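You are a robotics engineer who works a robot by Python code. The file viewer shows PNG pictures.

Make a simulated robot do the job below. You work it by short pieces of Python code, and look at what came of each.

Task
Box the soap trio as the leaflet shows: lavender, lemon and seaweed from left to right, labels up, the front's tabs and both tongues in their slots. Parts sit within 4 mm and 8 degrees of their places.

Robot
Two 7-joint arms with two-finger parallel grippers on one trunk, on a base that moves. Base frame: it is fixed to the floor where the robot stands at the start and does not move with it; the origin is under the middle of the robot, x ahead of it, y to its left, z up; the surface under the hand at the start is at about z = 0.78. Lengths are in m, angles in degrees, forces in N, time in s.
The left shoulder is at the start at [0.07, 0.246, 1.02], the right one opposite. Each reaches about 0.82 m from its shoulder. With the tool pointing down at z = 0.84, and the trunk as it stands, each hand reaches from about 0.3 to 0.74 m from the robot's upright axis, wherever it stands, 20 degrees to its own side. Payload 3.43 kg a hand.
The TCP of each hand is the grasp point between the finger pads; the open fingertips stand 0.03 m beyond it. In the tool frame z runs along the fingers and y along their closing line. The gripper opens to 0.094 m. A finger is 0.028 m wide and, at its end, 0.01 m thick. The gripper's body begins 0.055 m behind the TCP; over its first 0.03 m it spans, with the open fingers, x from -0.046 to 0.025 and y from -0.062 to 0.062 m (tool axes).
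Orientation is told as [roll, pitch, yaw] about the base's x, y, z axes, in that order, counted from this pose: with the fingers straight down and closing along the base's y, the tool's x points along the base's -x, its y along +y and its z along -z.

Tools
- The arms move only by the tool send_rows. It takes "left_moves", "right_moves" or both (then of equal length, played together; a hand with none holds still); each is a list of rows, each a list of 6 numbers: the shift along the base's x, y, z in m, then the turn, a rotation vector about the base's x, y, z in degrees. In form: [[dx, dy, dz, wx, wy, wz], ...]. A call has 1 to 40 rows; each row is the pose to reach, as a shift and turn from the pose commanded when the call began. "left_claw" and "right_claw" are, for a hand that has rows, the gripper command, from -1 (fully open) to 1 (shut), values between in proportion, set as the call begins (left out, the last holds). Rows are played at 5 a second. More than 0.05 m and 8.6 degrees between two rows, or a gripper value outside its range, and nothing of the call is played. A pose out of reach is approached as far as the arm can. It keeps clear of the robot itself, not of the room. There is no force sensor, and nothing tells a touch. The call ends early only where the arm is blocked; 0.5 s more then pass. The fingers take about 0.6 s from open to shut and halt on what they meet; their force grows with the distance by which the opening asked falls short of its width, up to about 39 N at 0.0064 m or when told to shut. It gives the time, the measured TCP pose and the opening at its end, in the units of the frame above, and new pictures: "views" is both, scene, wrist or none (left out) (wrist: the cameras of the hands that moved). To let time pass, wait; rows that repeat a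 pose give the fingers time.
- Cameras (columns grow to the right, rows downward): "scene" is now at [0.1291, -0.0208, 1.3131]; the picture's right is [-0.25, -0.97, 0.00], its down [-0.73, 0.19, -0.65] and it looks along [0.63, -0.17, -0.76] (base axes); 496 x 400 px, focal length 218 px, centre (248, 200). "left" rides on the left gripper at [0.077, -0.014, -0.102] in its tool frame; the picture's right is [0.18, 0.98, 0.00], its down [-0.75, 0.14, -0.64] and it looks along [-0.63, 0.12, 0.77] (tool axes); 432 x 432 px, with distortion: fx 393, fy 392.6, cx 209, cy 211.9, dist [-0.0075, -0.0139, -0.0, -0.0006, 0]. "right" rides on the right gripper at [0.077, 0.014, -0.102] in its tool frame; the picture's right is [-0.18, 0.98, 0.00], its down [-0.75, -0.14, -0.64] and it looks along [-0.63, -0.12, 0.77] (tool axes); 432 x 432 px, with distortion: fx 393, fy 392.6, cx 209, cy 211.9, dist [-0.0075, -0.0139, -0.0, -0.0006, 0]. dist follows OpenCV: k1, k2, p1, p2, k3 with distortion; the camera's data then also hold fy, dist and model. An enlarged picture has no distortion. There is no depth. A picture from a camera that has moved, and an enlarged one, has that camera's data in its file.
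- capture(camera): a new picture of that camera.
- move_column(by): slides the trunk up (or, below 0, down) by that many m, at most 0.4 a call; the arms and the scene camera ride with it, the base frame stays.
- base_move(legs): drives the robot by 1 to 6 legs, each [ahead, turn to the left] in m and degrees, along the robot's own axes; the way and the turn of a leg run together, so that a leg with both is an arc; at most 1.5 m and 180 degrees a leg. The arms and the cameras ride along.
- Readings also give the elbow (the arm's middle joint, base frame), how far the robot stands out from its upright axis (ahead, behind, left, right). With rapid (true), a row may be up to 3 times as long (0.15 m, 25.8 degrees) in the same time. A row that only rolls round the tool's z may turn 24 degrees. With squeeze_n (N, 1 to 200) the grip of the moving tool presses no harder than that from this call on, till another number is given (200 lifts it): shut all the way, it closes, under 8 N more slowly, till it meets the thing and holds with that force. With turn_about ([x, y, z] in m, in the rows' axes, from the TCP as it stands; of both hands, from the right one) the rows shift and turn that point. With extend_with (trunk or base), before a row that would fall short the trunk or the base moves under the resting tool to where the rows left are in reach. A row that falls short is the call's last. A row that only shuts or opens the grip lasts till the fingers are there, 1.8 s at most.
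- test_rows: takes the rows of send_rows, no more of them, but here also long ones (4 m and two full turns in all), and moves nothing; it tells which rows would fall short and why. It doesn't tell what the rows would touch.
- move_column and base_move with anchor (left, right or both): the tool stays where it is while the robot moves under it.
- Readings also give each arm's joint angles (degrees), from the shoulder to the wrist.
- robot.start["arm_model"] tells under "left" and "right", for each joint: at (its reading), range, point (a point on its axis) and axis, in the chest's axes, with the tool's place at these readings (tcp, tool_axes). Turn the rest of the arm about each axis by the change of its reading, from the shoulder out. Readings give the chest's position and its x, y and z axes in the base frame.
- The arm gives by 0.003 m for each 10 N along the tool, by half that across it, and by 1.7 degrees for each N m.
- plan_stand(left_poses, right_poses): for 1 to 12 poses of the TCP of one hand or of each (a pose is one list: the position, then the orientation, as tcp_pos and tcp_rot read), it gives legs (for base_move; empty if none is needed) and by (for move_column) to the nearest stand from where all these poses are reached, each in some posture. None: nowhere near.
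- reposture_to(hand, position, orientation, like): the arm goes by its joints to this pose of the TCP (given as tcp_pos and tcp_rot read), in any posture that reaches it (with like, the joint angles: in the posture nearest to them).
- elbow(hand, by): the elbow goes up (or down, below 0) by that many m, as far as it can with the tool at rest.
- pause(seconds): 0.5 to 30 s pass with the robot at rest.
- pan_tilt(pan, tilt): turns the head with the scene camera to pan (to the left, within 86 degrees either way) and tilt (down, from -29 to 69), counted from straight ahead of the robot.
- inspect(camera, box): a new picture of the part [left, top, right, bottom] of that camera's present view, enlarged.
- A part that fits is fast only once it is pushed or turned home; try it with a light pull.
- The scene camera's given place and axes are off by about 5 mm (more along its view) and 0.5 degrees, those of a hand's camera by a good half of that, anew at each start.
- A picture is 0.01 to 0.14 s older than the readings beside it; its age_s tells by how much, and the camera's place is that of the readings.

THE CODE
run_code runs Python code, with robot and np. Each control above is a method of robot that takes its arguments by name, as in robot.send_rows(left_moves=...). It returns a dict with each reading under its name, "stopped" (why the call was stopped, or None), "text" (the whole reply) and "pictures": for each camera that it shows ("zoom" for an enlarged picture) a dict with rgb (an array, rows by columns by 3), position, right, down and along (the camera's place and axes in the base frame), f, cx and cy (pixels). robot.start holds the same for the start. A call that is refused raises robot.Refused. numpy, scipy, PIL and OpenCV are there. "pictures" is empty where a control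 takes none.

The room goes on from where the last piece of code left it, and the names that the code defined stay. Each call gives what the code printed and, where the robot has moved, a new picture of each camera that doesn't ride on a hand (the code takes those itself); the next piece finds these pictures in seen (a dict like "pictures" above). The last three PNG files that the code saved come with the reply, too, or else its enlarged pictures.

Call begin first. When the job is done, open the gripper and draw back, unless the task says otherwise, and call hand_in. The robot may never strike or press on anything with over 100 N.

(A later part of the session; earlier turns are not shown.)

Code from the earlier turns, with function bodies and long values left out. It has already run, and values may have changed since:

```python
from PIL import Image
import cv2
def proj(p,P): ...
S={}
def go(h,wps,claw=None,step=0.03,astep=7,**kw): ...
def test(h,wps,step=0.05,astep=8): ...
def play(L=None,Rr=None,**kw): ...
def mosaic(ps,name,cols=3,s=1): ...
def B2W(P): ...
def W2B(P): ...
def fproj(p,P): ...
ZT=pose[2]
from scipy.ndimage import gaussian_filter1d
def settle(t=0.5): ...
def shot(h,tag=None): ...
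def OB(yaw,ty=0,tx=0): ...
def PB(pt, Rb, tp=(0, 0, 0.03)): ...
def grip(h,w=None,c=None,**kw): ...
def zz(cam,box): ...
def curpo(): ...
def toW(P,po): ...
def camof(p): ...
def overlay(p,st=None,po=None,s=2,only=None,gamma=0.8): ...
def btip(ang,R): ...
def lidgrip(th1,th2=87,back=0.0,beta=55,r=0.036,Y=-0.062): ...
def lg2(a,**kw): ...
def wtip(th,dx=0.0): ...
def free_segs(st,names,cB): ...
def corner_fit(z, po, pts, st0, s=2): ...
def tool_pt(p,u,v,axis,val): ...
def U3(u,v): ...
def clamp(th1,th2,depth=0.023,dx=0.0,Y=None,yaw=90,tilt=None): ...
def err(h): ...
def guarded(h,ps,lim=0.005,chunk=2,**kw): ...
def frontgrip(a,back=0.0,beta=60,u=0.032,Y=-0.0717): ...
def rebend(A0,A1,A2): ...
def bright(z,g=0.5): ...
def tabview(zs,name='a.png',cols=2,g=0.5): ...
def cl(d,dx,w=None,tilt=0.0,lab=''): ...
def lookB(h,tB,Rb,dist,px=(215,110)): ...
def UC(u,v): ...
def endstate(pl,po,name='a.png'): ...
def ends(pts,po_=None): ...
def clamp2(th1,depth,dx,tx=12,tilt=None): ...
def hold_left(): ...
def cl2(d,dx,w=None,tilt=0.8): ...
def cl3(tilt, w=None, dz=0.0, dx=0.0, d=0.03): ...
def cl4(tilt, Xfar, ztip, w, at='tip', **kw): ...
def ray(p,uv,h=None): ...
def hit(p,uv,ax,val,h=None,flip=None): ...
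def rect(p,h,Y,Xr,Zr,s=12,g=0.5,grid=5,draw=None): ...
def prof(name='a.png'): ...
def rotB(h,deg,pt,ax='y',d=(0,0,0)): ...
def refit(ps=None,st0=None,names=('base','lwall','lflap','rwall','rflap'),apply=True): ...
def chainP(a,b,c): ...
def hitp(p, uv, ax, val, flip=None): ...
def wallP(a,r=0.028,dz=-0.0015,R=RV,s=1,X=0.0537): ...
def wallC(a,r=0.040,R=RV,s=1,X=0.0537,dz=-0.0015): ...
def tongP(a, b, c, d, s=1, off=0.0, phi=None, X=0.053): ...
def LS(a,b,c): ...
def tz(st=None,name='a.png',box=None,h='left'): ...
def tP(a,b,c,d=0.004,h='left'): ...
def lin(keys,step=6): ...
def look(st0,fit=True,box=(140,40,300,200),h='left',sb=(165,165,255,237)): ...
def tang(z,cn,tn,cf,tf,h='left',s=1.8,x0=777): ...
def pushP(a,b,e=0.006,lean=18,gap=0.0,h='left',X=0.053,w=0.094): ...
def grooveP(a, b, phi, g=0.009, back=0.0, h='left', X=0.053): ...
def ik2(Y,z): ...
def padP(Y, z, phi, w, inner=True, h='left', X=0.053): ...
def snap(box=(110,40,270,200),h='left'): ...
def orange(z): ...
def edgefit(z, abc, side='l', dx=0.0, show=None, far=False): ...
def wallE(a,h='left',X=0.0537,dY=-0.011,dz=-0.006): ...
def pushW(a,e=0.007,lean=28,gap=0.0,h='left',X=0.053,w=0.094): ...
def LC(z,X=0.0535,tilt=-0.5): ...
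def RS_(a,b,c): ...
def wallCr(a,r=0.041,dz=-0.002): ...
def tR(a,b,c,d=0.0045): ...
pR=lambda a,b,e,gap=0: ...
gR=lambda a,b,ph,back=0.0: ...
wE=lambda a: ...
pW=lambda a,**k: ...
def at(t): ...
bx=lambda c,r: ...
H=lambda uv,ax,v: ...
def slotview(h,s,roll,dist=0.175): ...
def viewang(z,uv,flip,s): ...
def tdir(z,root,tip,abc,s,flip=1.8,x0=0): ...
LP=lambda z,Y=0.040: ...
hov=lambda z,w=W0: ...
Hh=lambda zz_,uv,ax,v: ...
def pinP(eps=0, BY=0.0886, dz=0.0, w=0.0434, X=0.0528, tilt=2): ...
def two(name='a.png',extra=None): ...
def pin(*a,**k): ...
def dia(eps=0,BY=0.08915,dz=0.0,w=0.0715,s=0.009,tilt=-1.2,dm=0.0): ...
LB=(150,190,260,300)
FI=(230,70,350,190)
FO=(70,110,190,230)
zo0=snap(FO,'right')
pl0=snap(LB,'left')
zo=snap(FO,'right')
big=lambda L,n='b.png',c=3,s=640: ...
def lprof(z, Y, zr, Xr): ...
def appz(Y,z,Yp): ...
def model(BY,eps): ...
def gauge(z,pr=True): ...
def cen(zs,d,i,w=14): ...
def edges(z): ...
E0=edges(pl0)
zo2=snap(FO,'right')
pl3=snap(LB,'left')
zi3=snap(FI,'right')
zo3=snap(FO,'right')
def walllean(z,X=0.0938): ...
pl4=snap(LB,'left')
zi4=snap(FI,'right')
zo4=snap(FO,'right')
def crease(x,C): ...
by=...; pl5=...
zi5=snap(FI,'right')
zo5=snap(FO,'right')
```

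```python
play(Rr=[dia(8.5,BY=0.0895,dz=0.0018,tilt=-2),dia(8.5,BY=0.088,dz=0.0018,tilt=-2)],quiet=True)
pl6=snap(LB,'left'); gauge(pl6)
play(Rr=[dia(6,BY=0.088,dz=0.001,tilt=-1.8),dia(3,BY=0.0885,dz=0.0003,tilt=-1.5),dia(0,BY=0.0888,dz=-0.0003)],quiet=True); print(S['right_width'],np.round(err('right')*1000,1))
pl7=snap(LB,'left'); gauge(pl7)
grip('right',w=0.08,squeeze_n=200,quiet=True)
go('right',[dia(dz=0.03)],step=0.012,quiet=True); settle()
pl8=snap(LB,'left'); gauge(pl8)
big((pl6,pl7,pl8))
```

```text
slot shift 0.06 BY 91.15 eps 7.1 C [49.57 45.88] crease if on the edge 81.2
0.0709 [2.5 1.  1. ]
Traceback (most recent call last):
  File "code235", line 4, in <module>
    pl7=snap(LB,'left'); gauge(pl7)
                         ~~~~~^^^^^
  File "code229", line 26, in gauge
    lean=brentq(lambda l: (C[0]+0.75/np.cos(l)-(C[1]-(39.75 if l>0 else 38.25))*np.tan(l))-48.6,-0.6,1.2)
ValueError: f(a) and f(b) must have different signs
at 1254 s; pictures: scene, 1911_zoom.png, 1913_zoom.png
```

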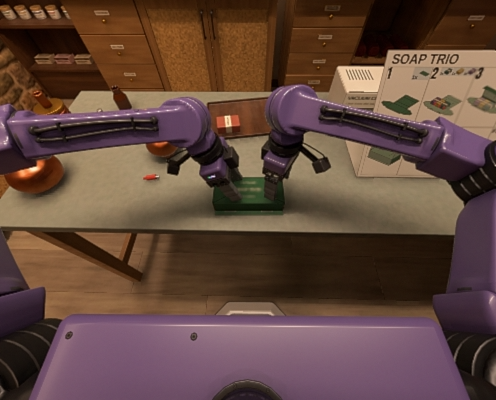

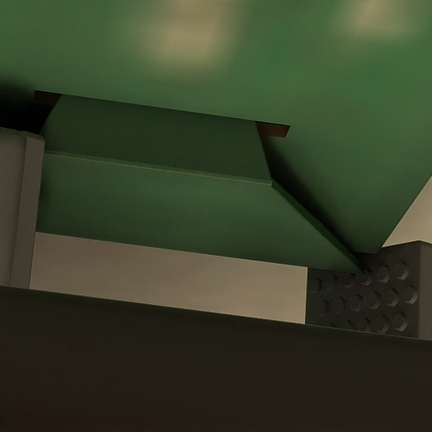

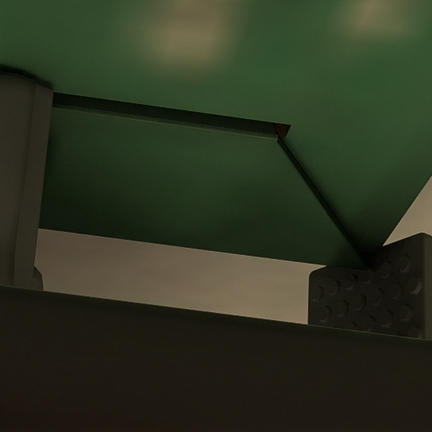

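```python
grip('right',w=0.08,squeeze_n=200,quiet=True)
go('right',[dia(dz=0.03)],step=0.012,quiet=True); settle()
pl8=snap(LB,'left'); print(edges(pl7),edges(pl8),E0)
big((pl0,pl7,pl8))
```

```text
[40.0185 42.3805 42.0821] [40.0378 44.0338 42.5441] [40.0507 43.0982 41.9607]
at 1257 s; pictures: scene, b.png
```

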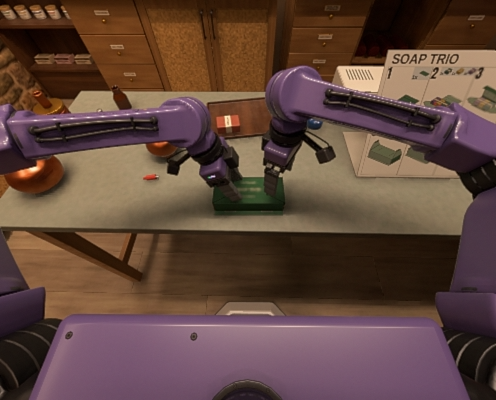

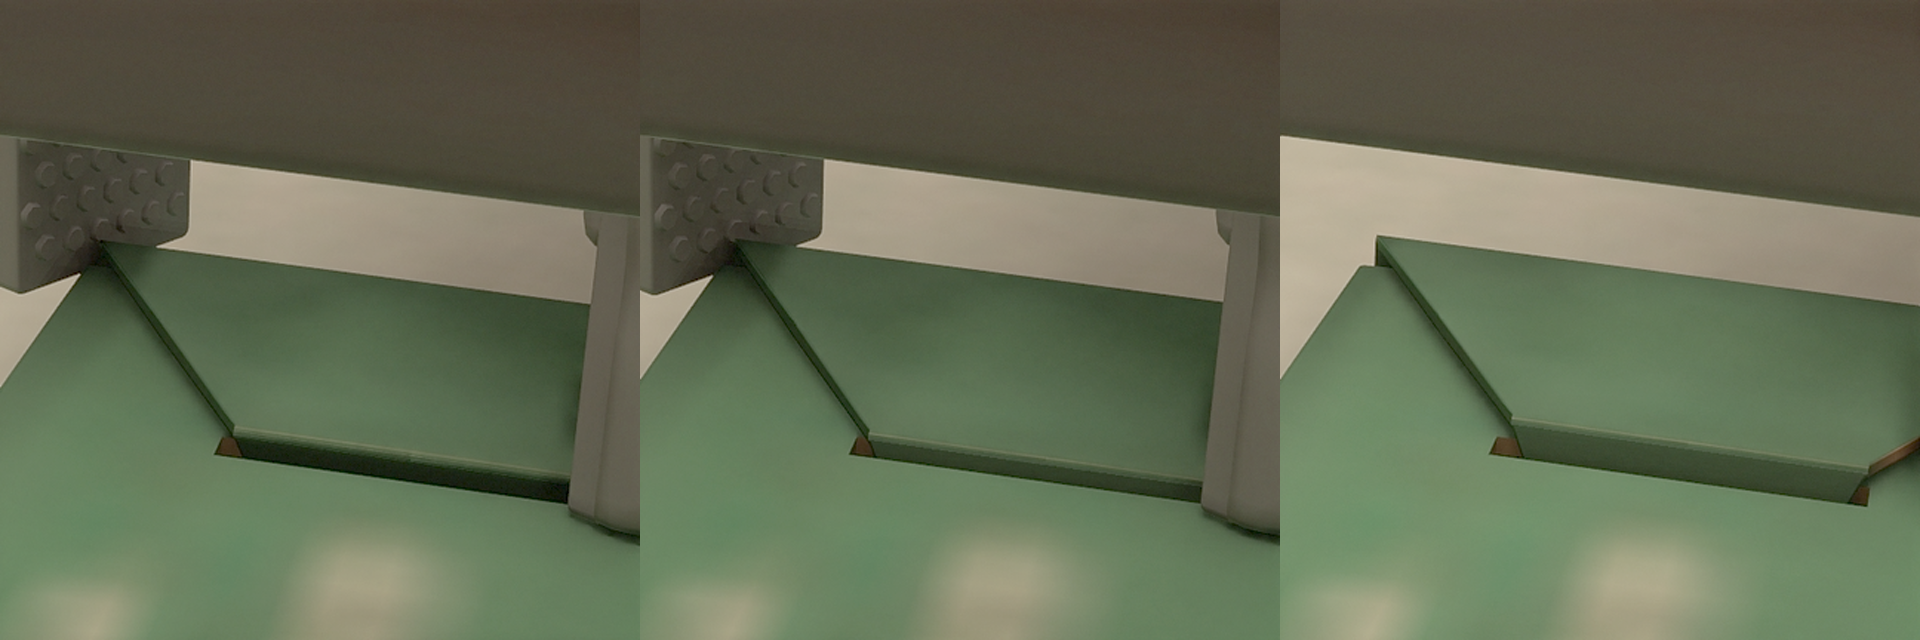

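```python
go('right',[dia(dz=0.04),padP(0.03,0.085,85,0.08,h='right')],quiet=True)
p,zA=slotview('right',-1,-8)
pl9=snap(LB,'left'); print(edges(pl9))
p,zB=slotview('right',-1,2)
big((zA,zB),'a.png',2,900)
```

```text
cam [-20.6 -53.7 197.6] view angle -2.4
[40.0347 44.0258 40.6822]
cam [-20.4 -26.5 196.8] view angle 7.5
at 1262 s; pictures: scene, a.png
```

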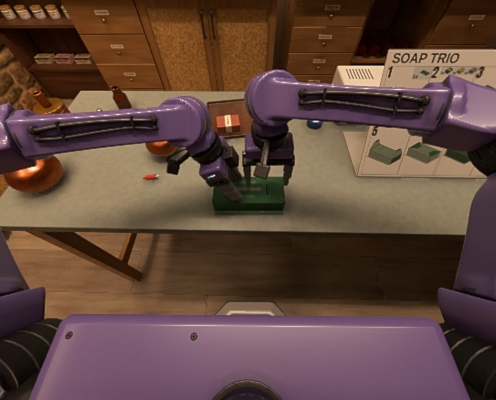

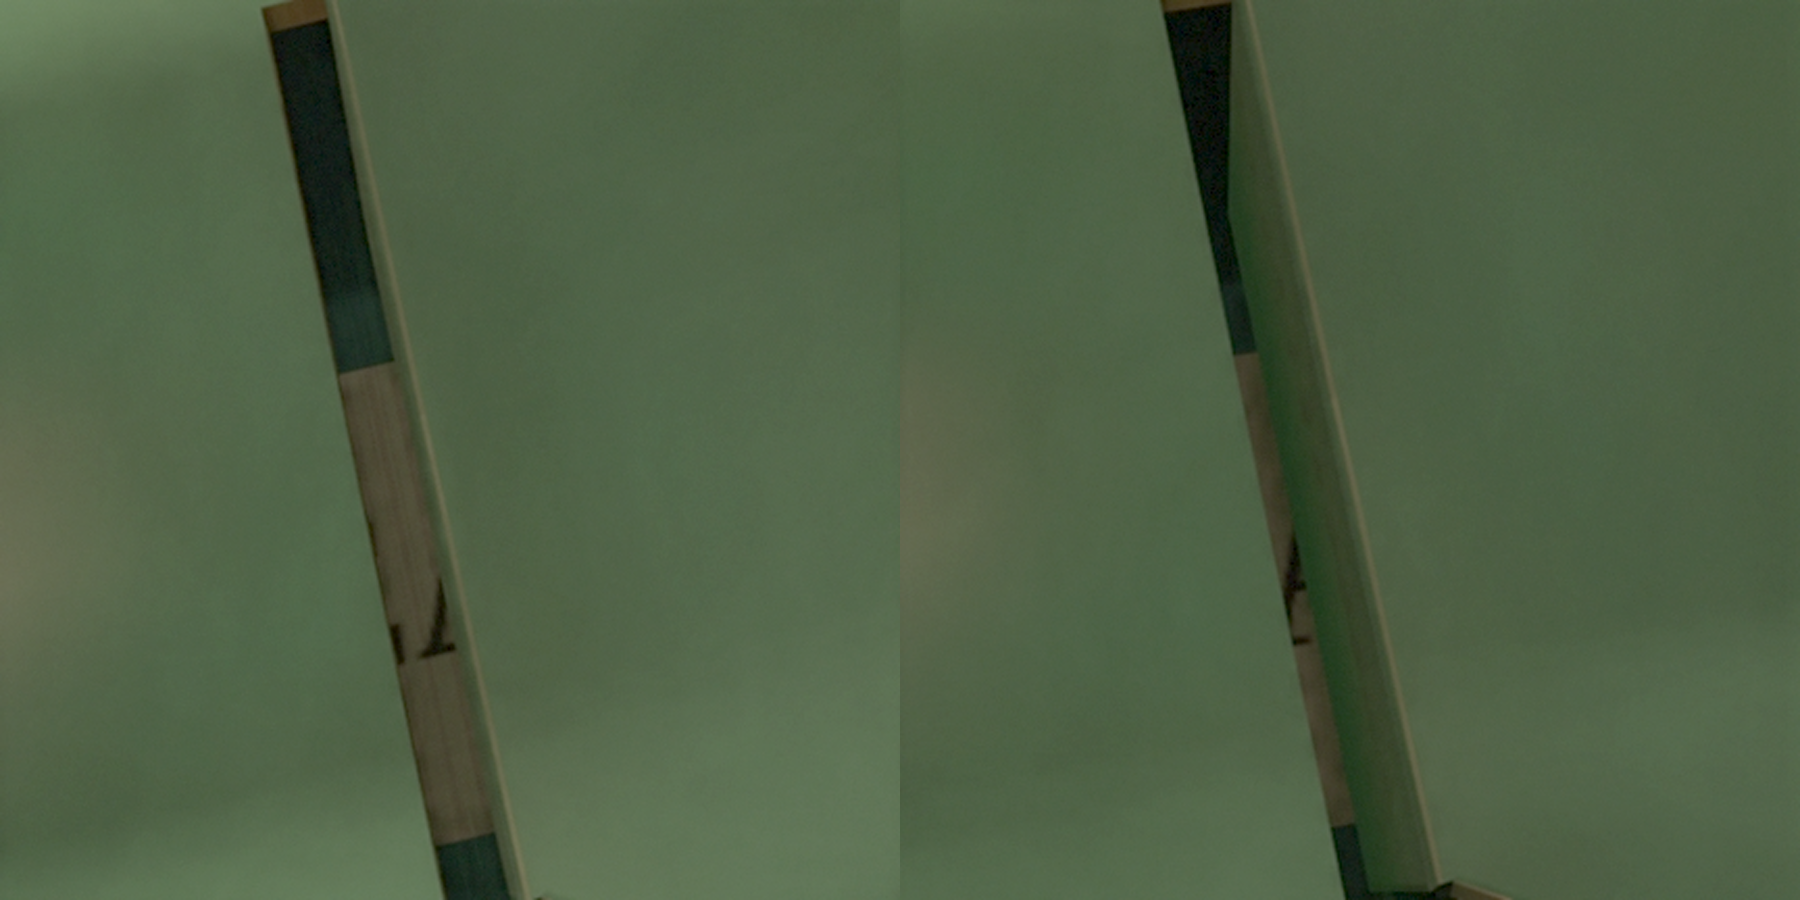

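```python
go('right',[padP(0.10,0.11,80,0.08,h='right')],quiet=True)
go('left',[LP(0.040),LP(0.046)],step=0.003,quiet=True)
go('left',[LP(0.075),LP(0.11,Y=0.13)],quiet=True); settle()
p1,zA=slotview('right',-1,2)
settle(30)
uv=fproj(camof(p1),toW(np.array([[0.053,-0.047,0.04]]),curpo()))[0]
zB=zz('right',bx(uv,36)); zB['h']='right'
big((zA,zB),'a.png',2,900); mosaic([overlay(shot('right'))],'b.png',1)
```

```text
cam [-20.4 -28.4 197.2] view angle 6.7
at 1298 s; pictures: scene, a.png, b.png
```

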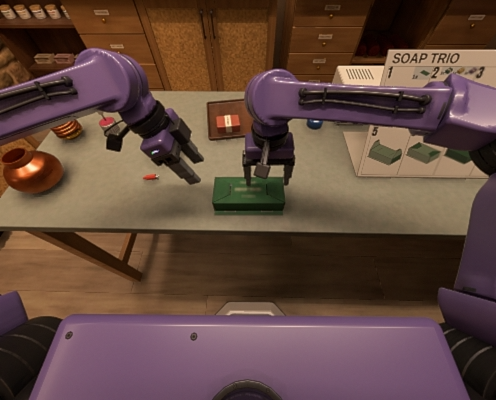

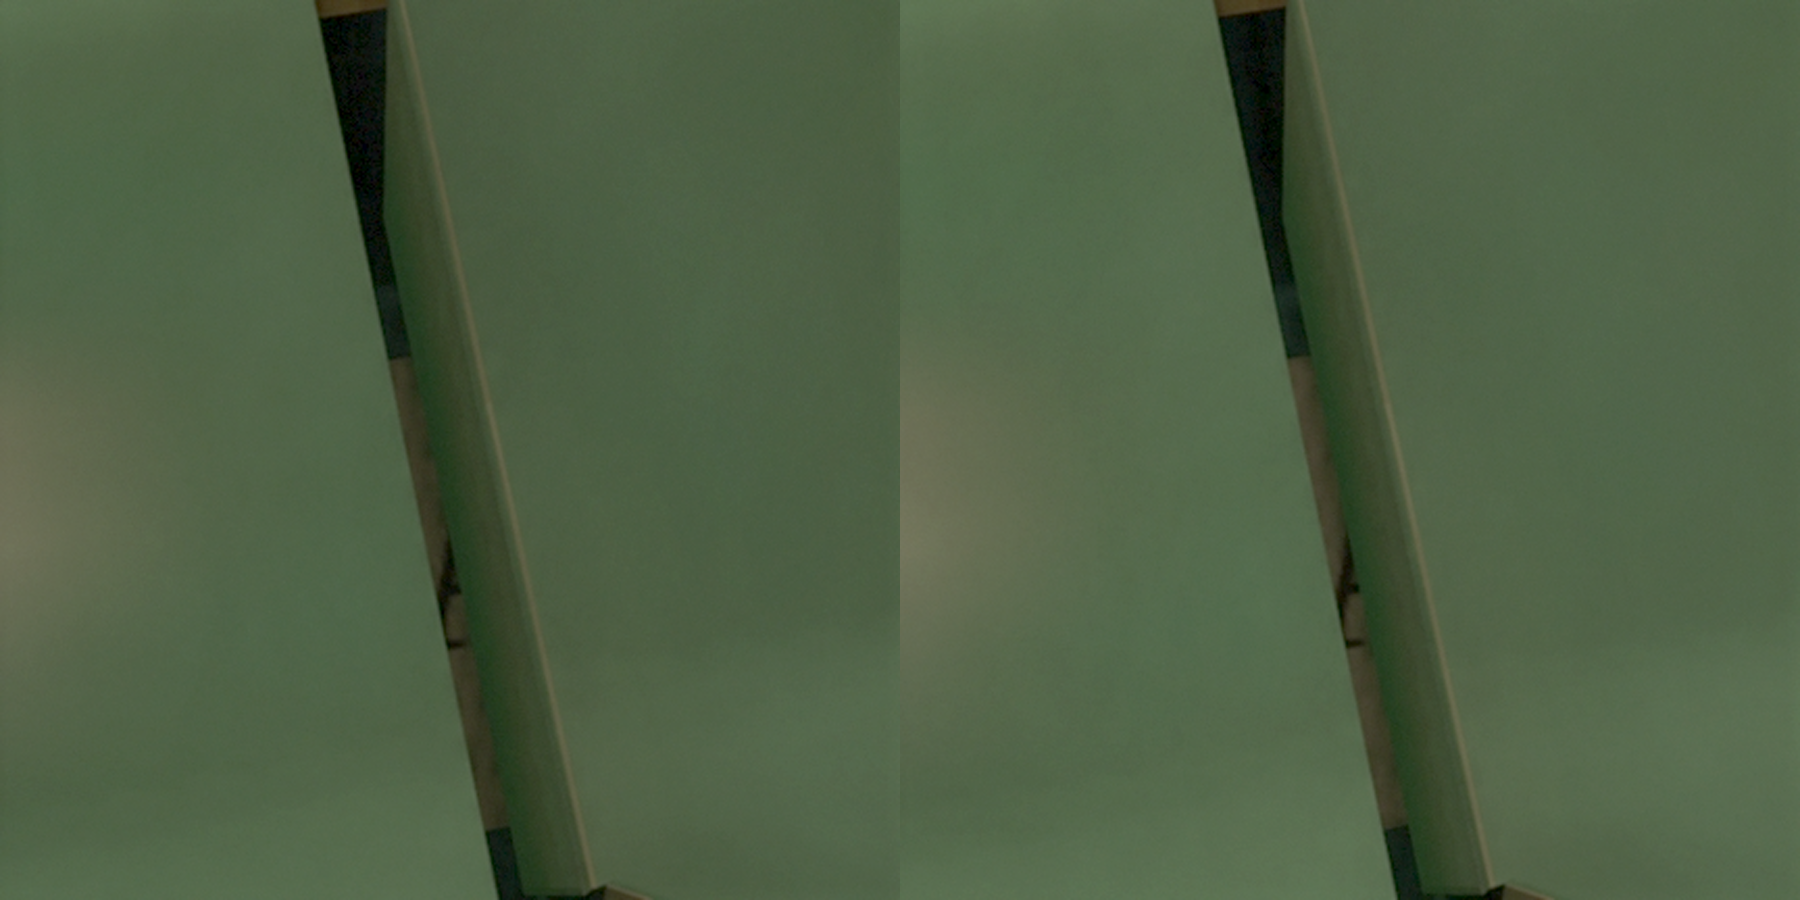

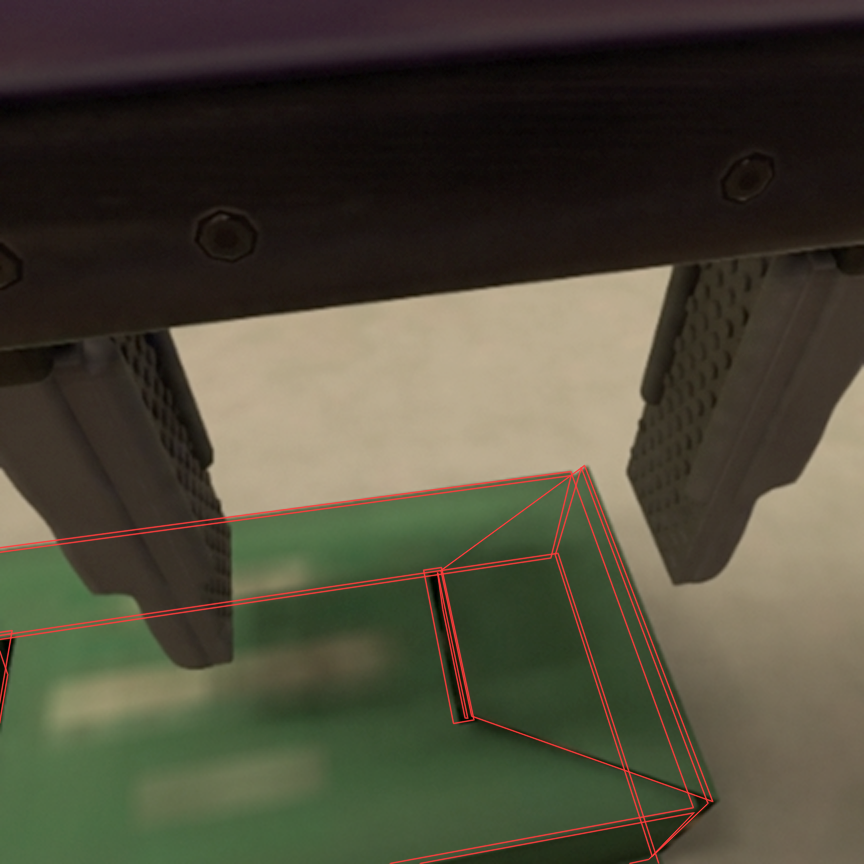

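```python
ims=[]
for Y in (-0.045,0.045):
    h='right' if Y<0 else 'left'
    if h=='left':
        go('right',[PB((0.04,-0.22,0.16),OB(20,tx=10))],claw=-1,quiet=True)
    for ty in (-14,-8,0):
        V=lookB(h,(0.011,Y,0.0),OB(0,ty=ty),0.205,px=(209,50))
        tipz=(W2B(V[0]+V[1]@np.array([0,0,0.031]))-[0,0,ZT])*1000
        r=test(h,[V]); print(h,ty,np.round(tipz))
    break
```

```text
every row is in reach
right -14 [ 12. -48.  65.]
every row is in reach
right -8 [ 18. -48.  65.]
every row is in reach
right 0 [ 27. -48.  63.]
at 1298 s; pictures: scene
```

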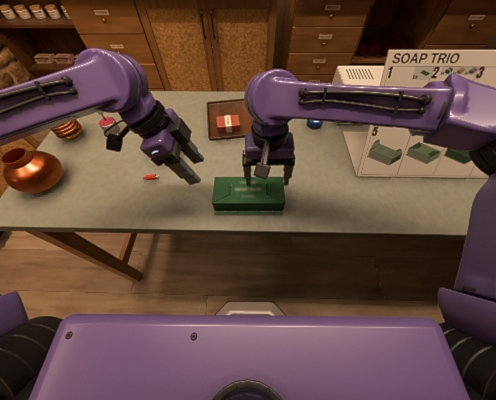

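```python
def tabshot(h,Y,ty=-14):
    V=lookB(h,(0.011,Y,0.0),OB(0,ty=ty),0.215,px=(209,70)); go(h,[V],quiet=True); settle()
    p=shot(h); uv=fproj(camof(p),toW(np.array([[0.011,Y,0.012]]),curpo()))[0]; uv=np.clip(uv,56,376); z=zz(h,bx(uv,55)); z['h']=h; return p,z
pa,za=tabshot('right',-0.05)
go('right',[PB((0.03,-0.08,0.11),OB(0)),PB((0.04,-0.22,0.16),OB(20,tx=10))],claw=-1,quiet=True)
go('left',[PB((0.04,0.10,0.12),OB(0))],claw=-1,quiet=True)
pb,zb=tabshot('left',0.05)
pc,zc=slotview('left',1,10)
big((zb,za,zc),'a.png',3,640); mosaic([overlay(pb),overlay(pa)],'b.png',2)
```

```text
cam [-18.1   3.4 193. ] view angle 15.9
at 1309 s; pictures: scene, a.png, b.png
```

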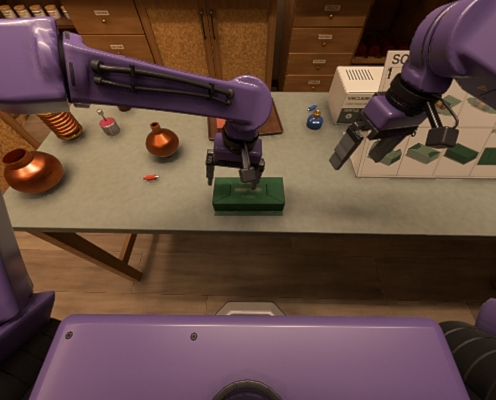

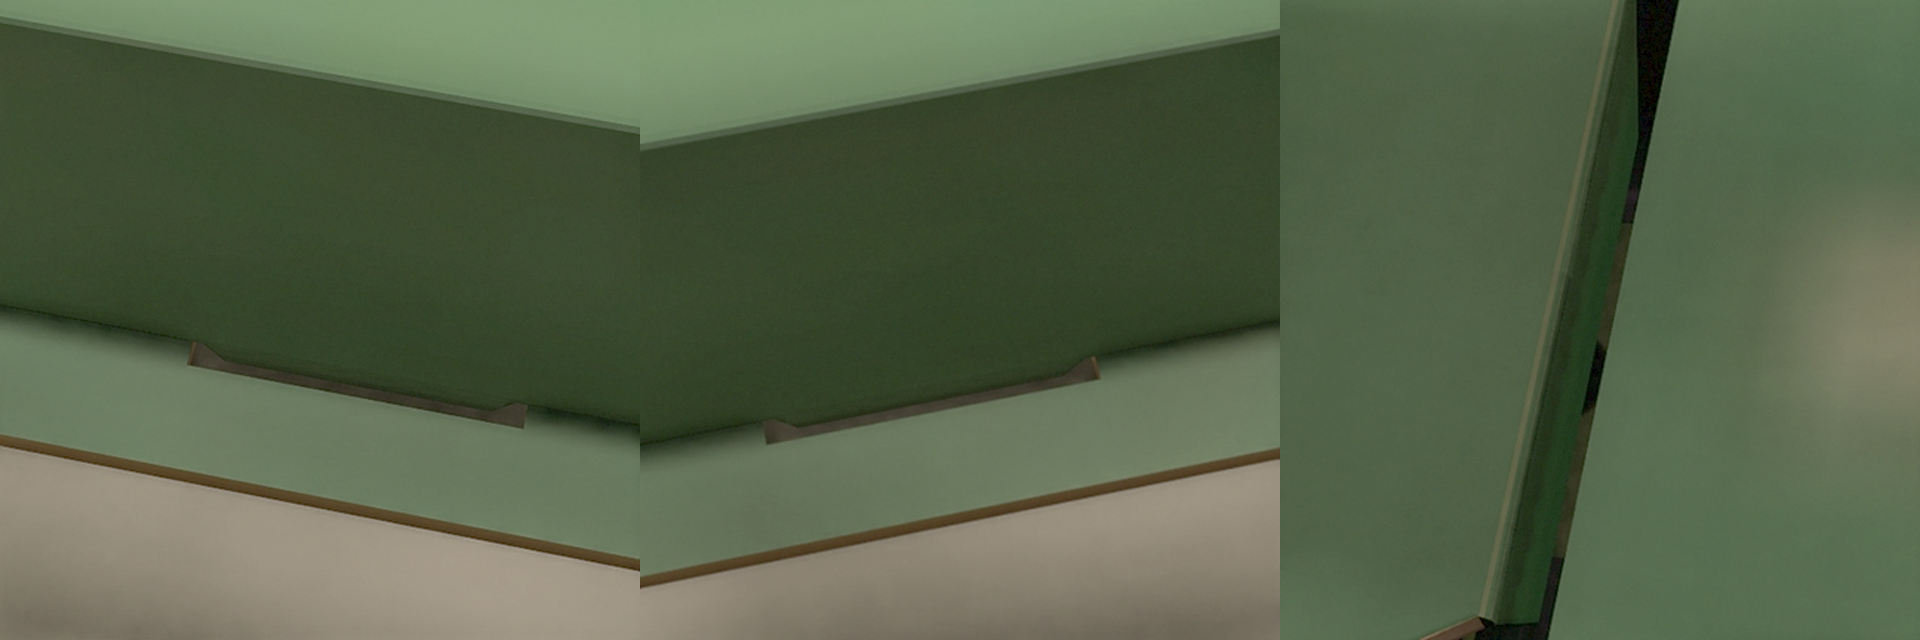

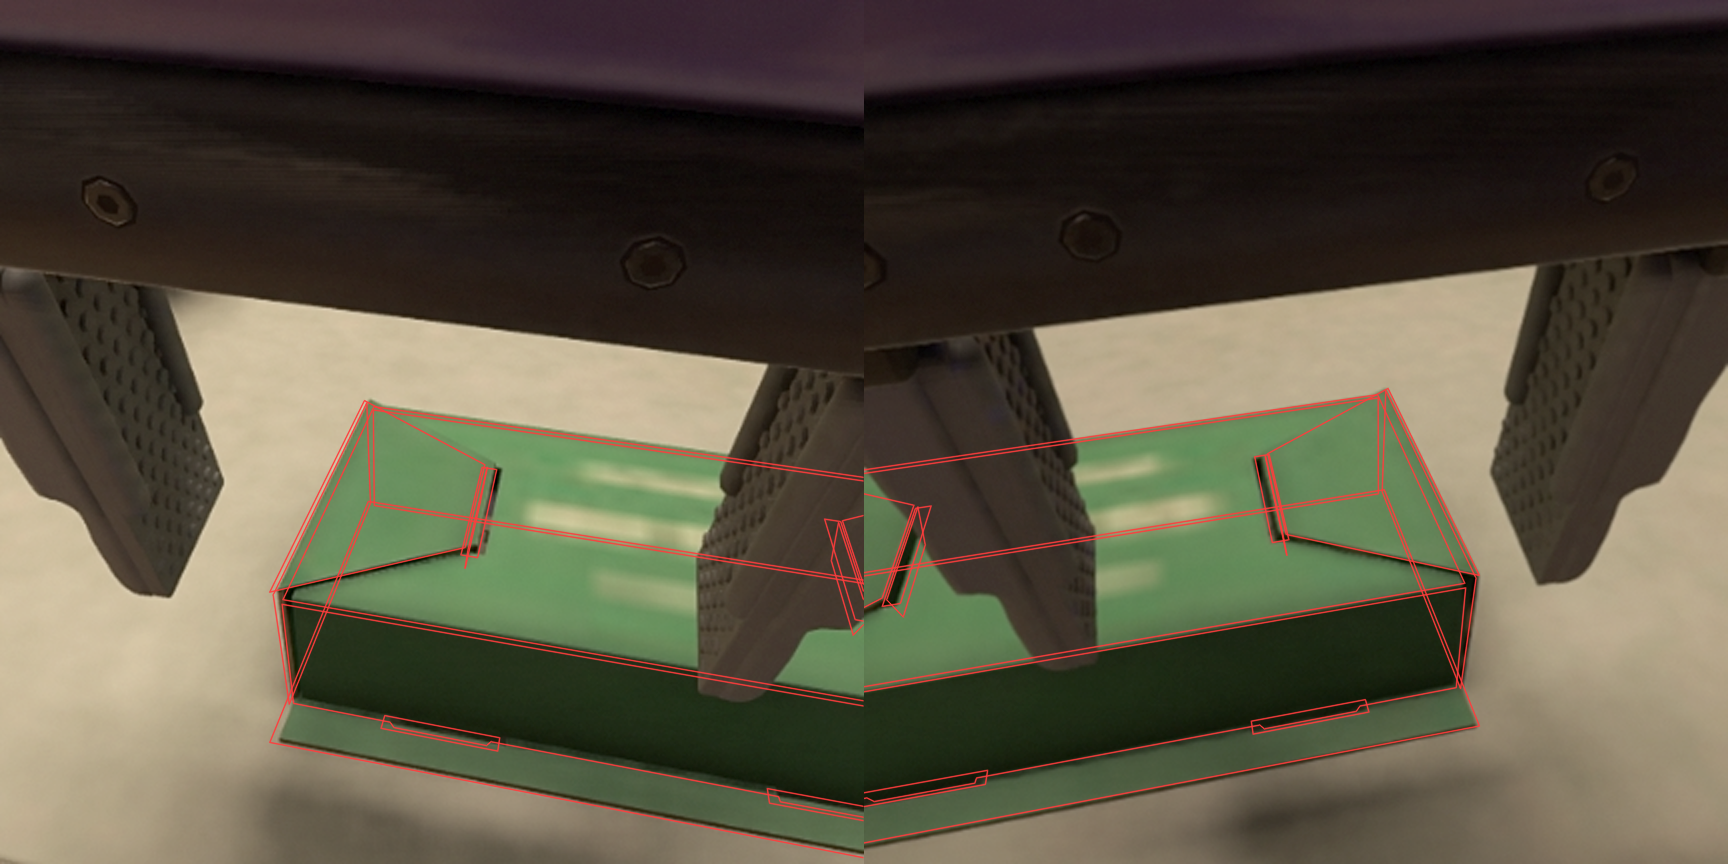

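```python
Lp=[PB((0.05,0.08,0.13),OB(0)),PB((0.03,0.22,0.19),OB(-20,tx=-10))]; Rp=[PB((0.01,-0.24,0.20),OB(20,tx=10))]
test('left',Lp); test('right',Rp)
go('left',Lp,claw=-1,quiet=True); go('right',Rp,claw=-1,quiet=True); settle(10)
print(S['left_tcp_pos'],S['right_tcp_pos'],S['left_width'],S['right_width'])
sc=robot.capture(camera='scene')['pictures']['scene']; s0=robot.start['pictures']['scene']
uv=proj(sc,B2W([0.053,0,ZT+0.02])); uv=np.array(uv).ravel()
z=robot.inspect(camera='scene',box=[int(uv[0]-50),int(uv[1]-40),int(uv[0]+50),int(uv[1]+40)])['pictures']['zoom']
Image.fromarray(cv2.resize(bright(z,0.6),None,fx=2,fy=2,interpolation=cv2.INTER_CUBIC)).save('a.png')
def top(p,zp=0.80):
    xs=np.arange(1.0,0.2,-0.00125); ys=np.arange(0.6,-0.7,-0.00125); Yg,Xg=np.meshgrid(ys,xs)
    P=np.stack([Xg,Yg,np.full_like(Xg,zp)],-1)-np.array(p['position']); d=P@np.array(p['along'])
    u=(p['cx']+p['f']*(P@np.array(p['right']))/d).astype(np.float32); v=(p['cy']+p['f']*(P@np.array(p['down']))/d).astype(np.float32)
    return cv2.remap(np.asarray(p['rgb']).astype(np.uint8),u,v,cv2.INTER_CUBIC)
Image.fromarray(np.vstack([top(s0,0.785),top(sc,0.785)])).save('b.png')
```

```text
every row is in reach
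every row is in reach
[0.4749, 0.1572, 1.0004] [0.3901, -0.3034, 1.0095] 0.0942 0.094
at 1323 s; pictures: scene, a.png, b.png
```

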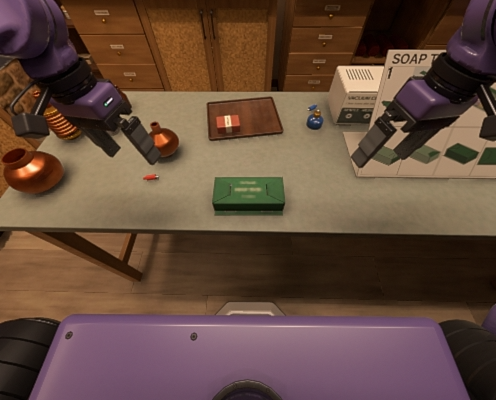

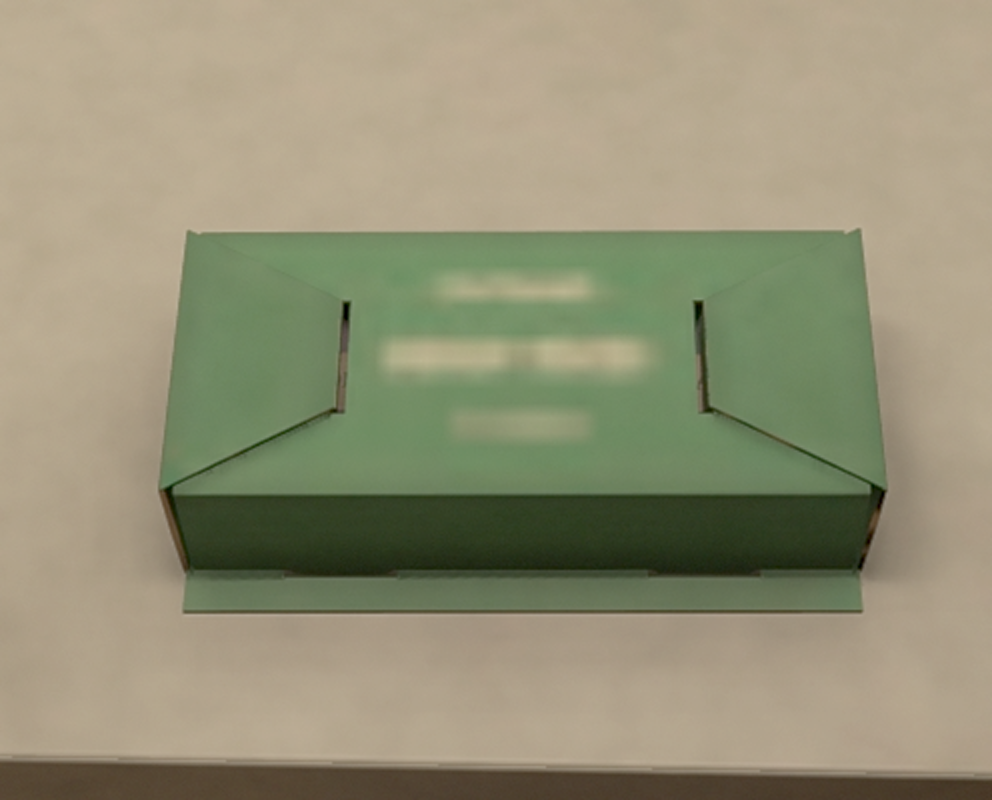

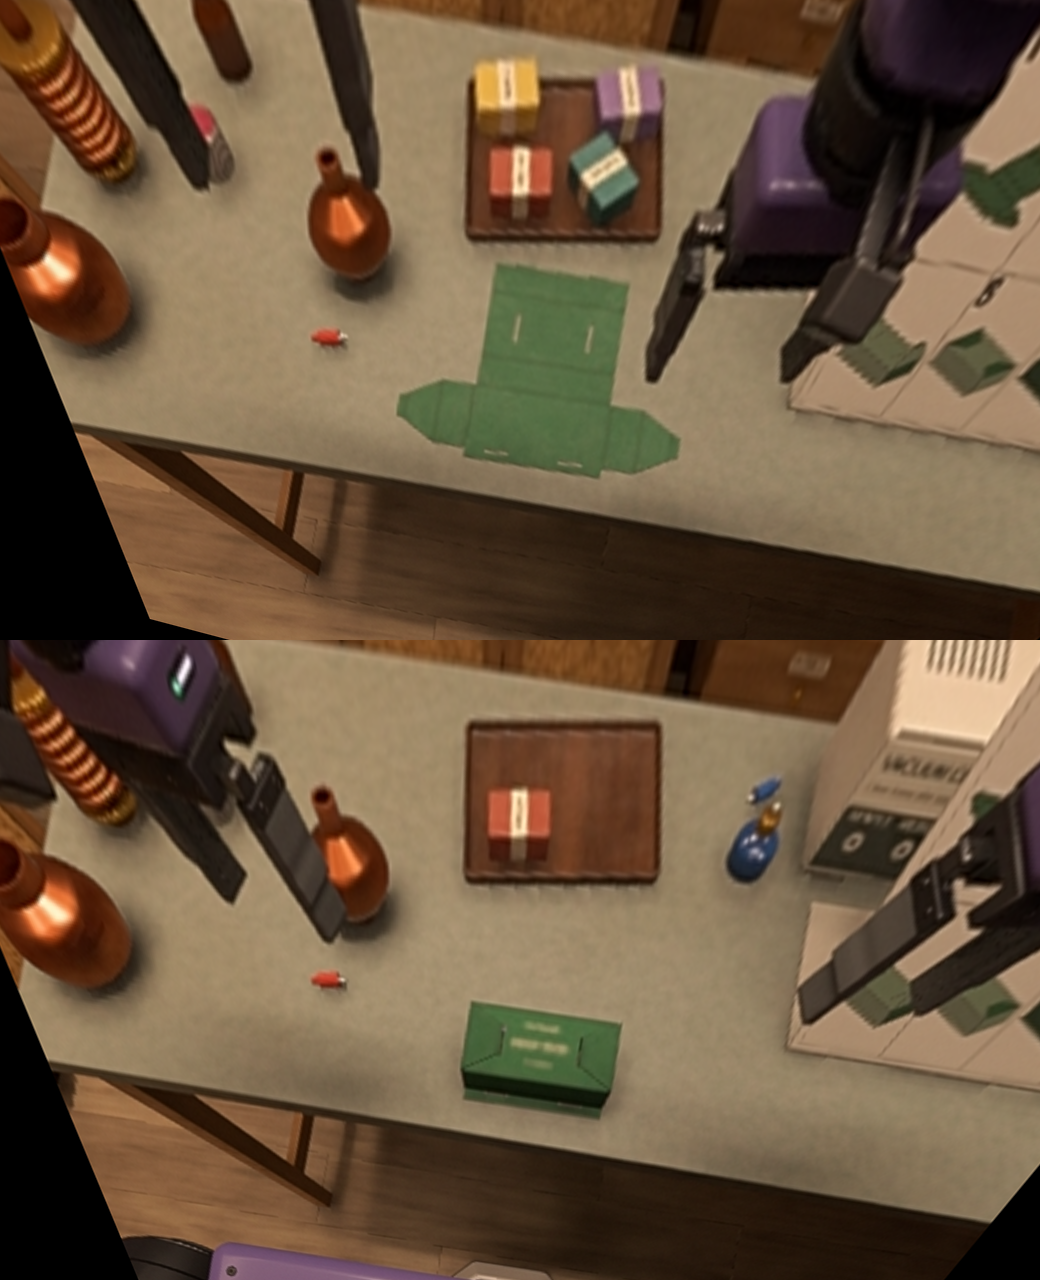

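Request:
hand_in()

```text
Handed in.
```

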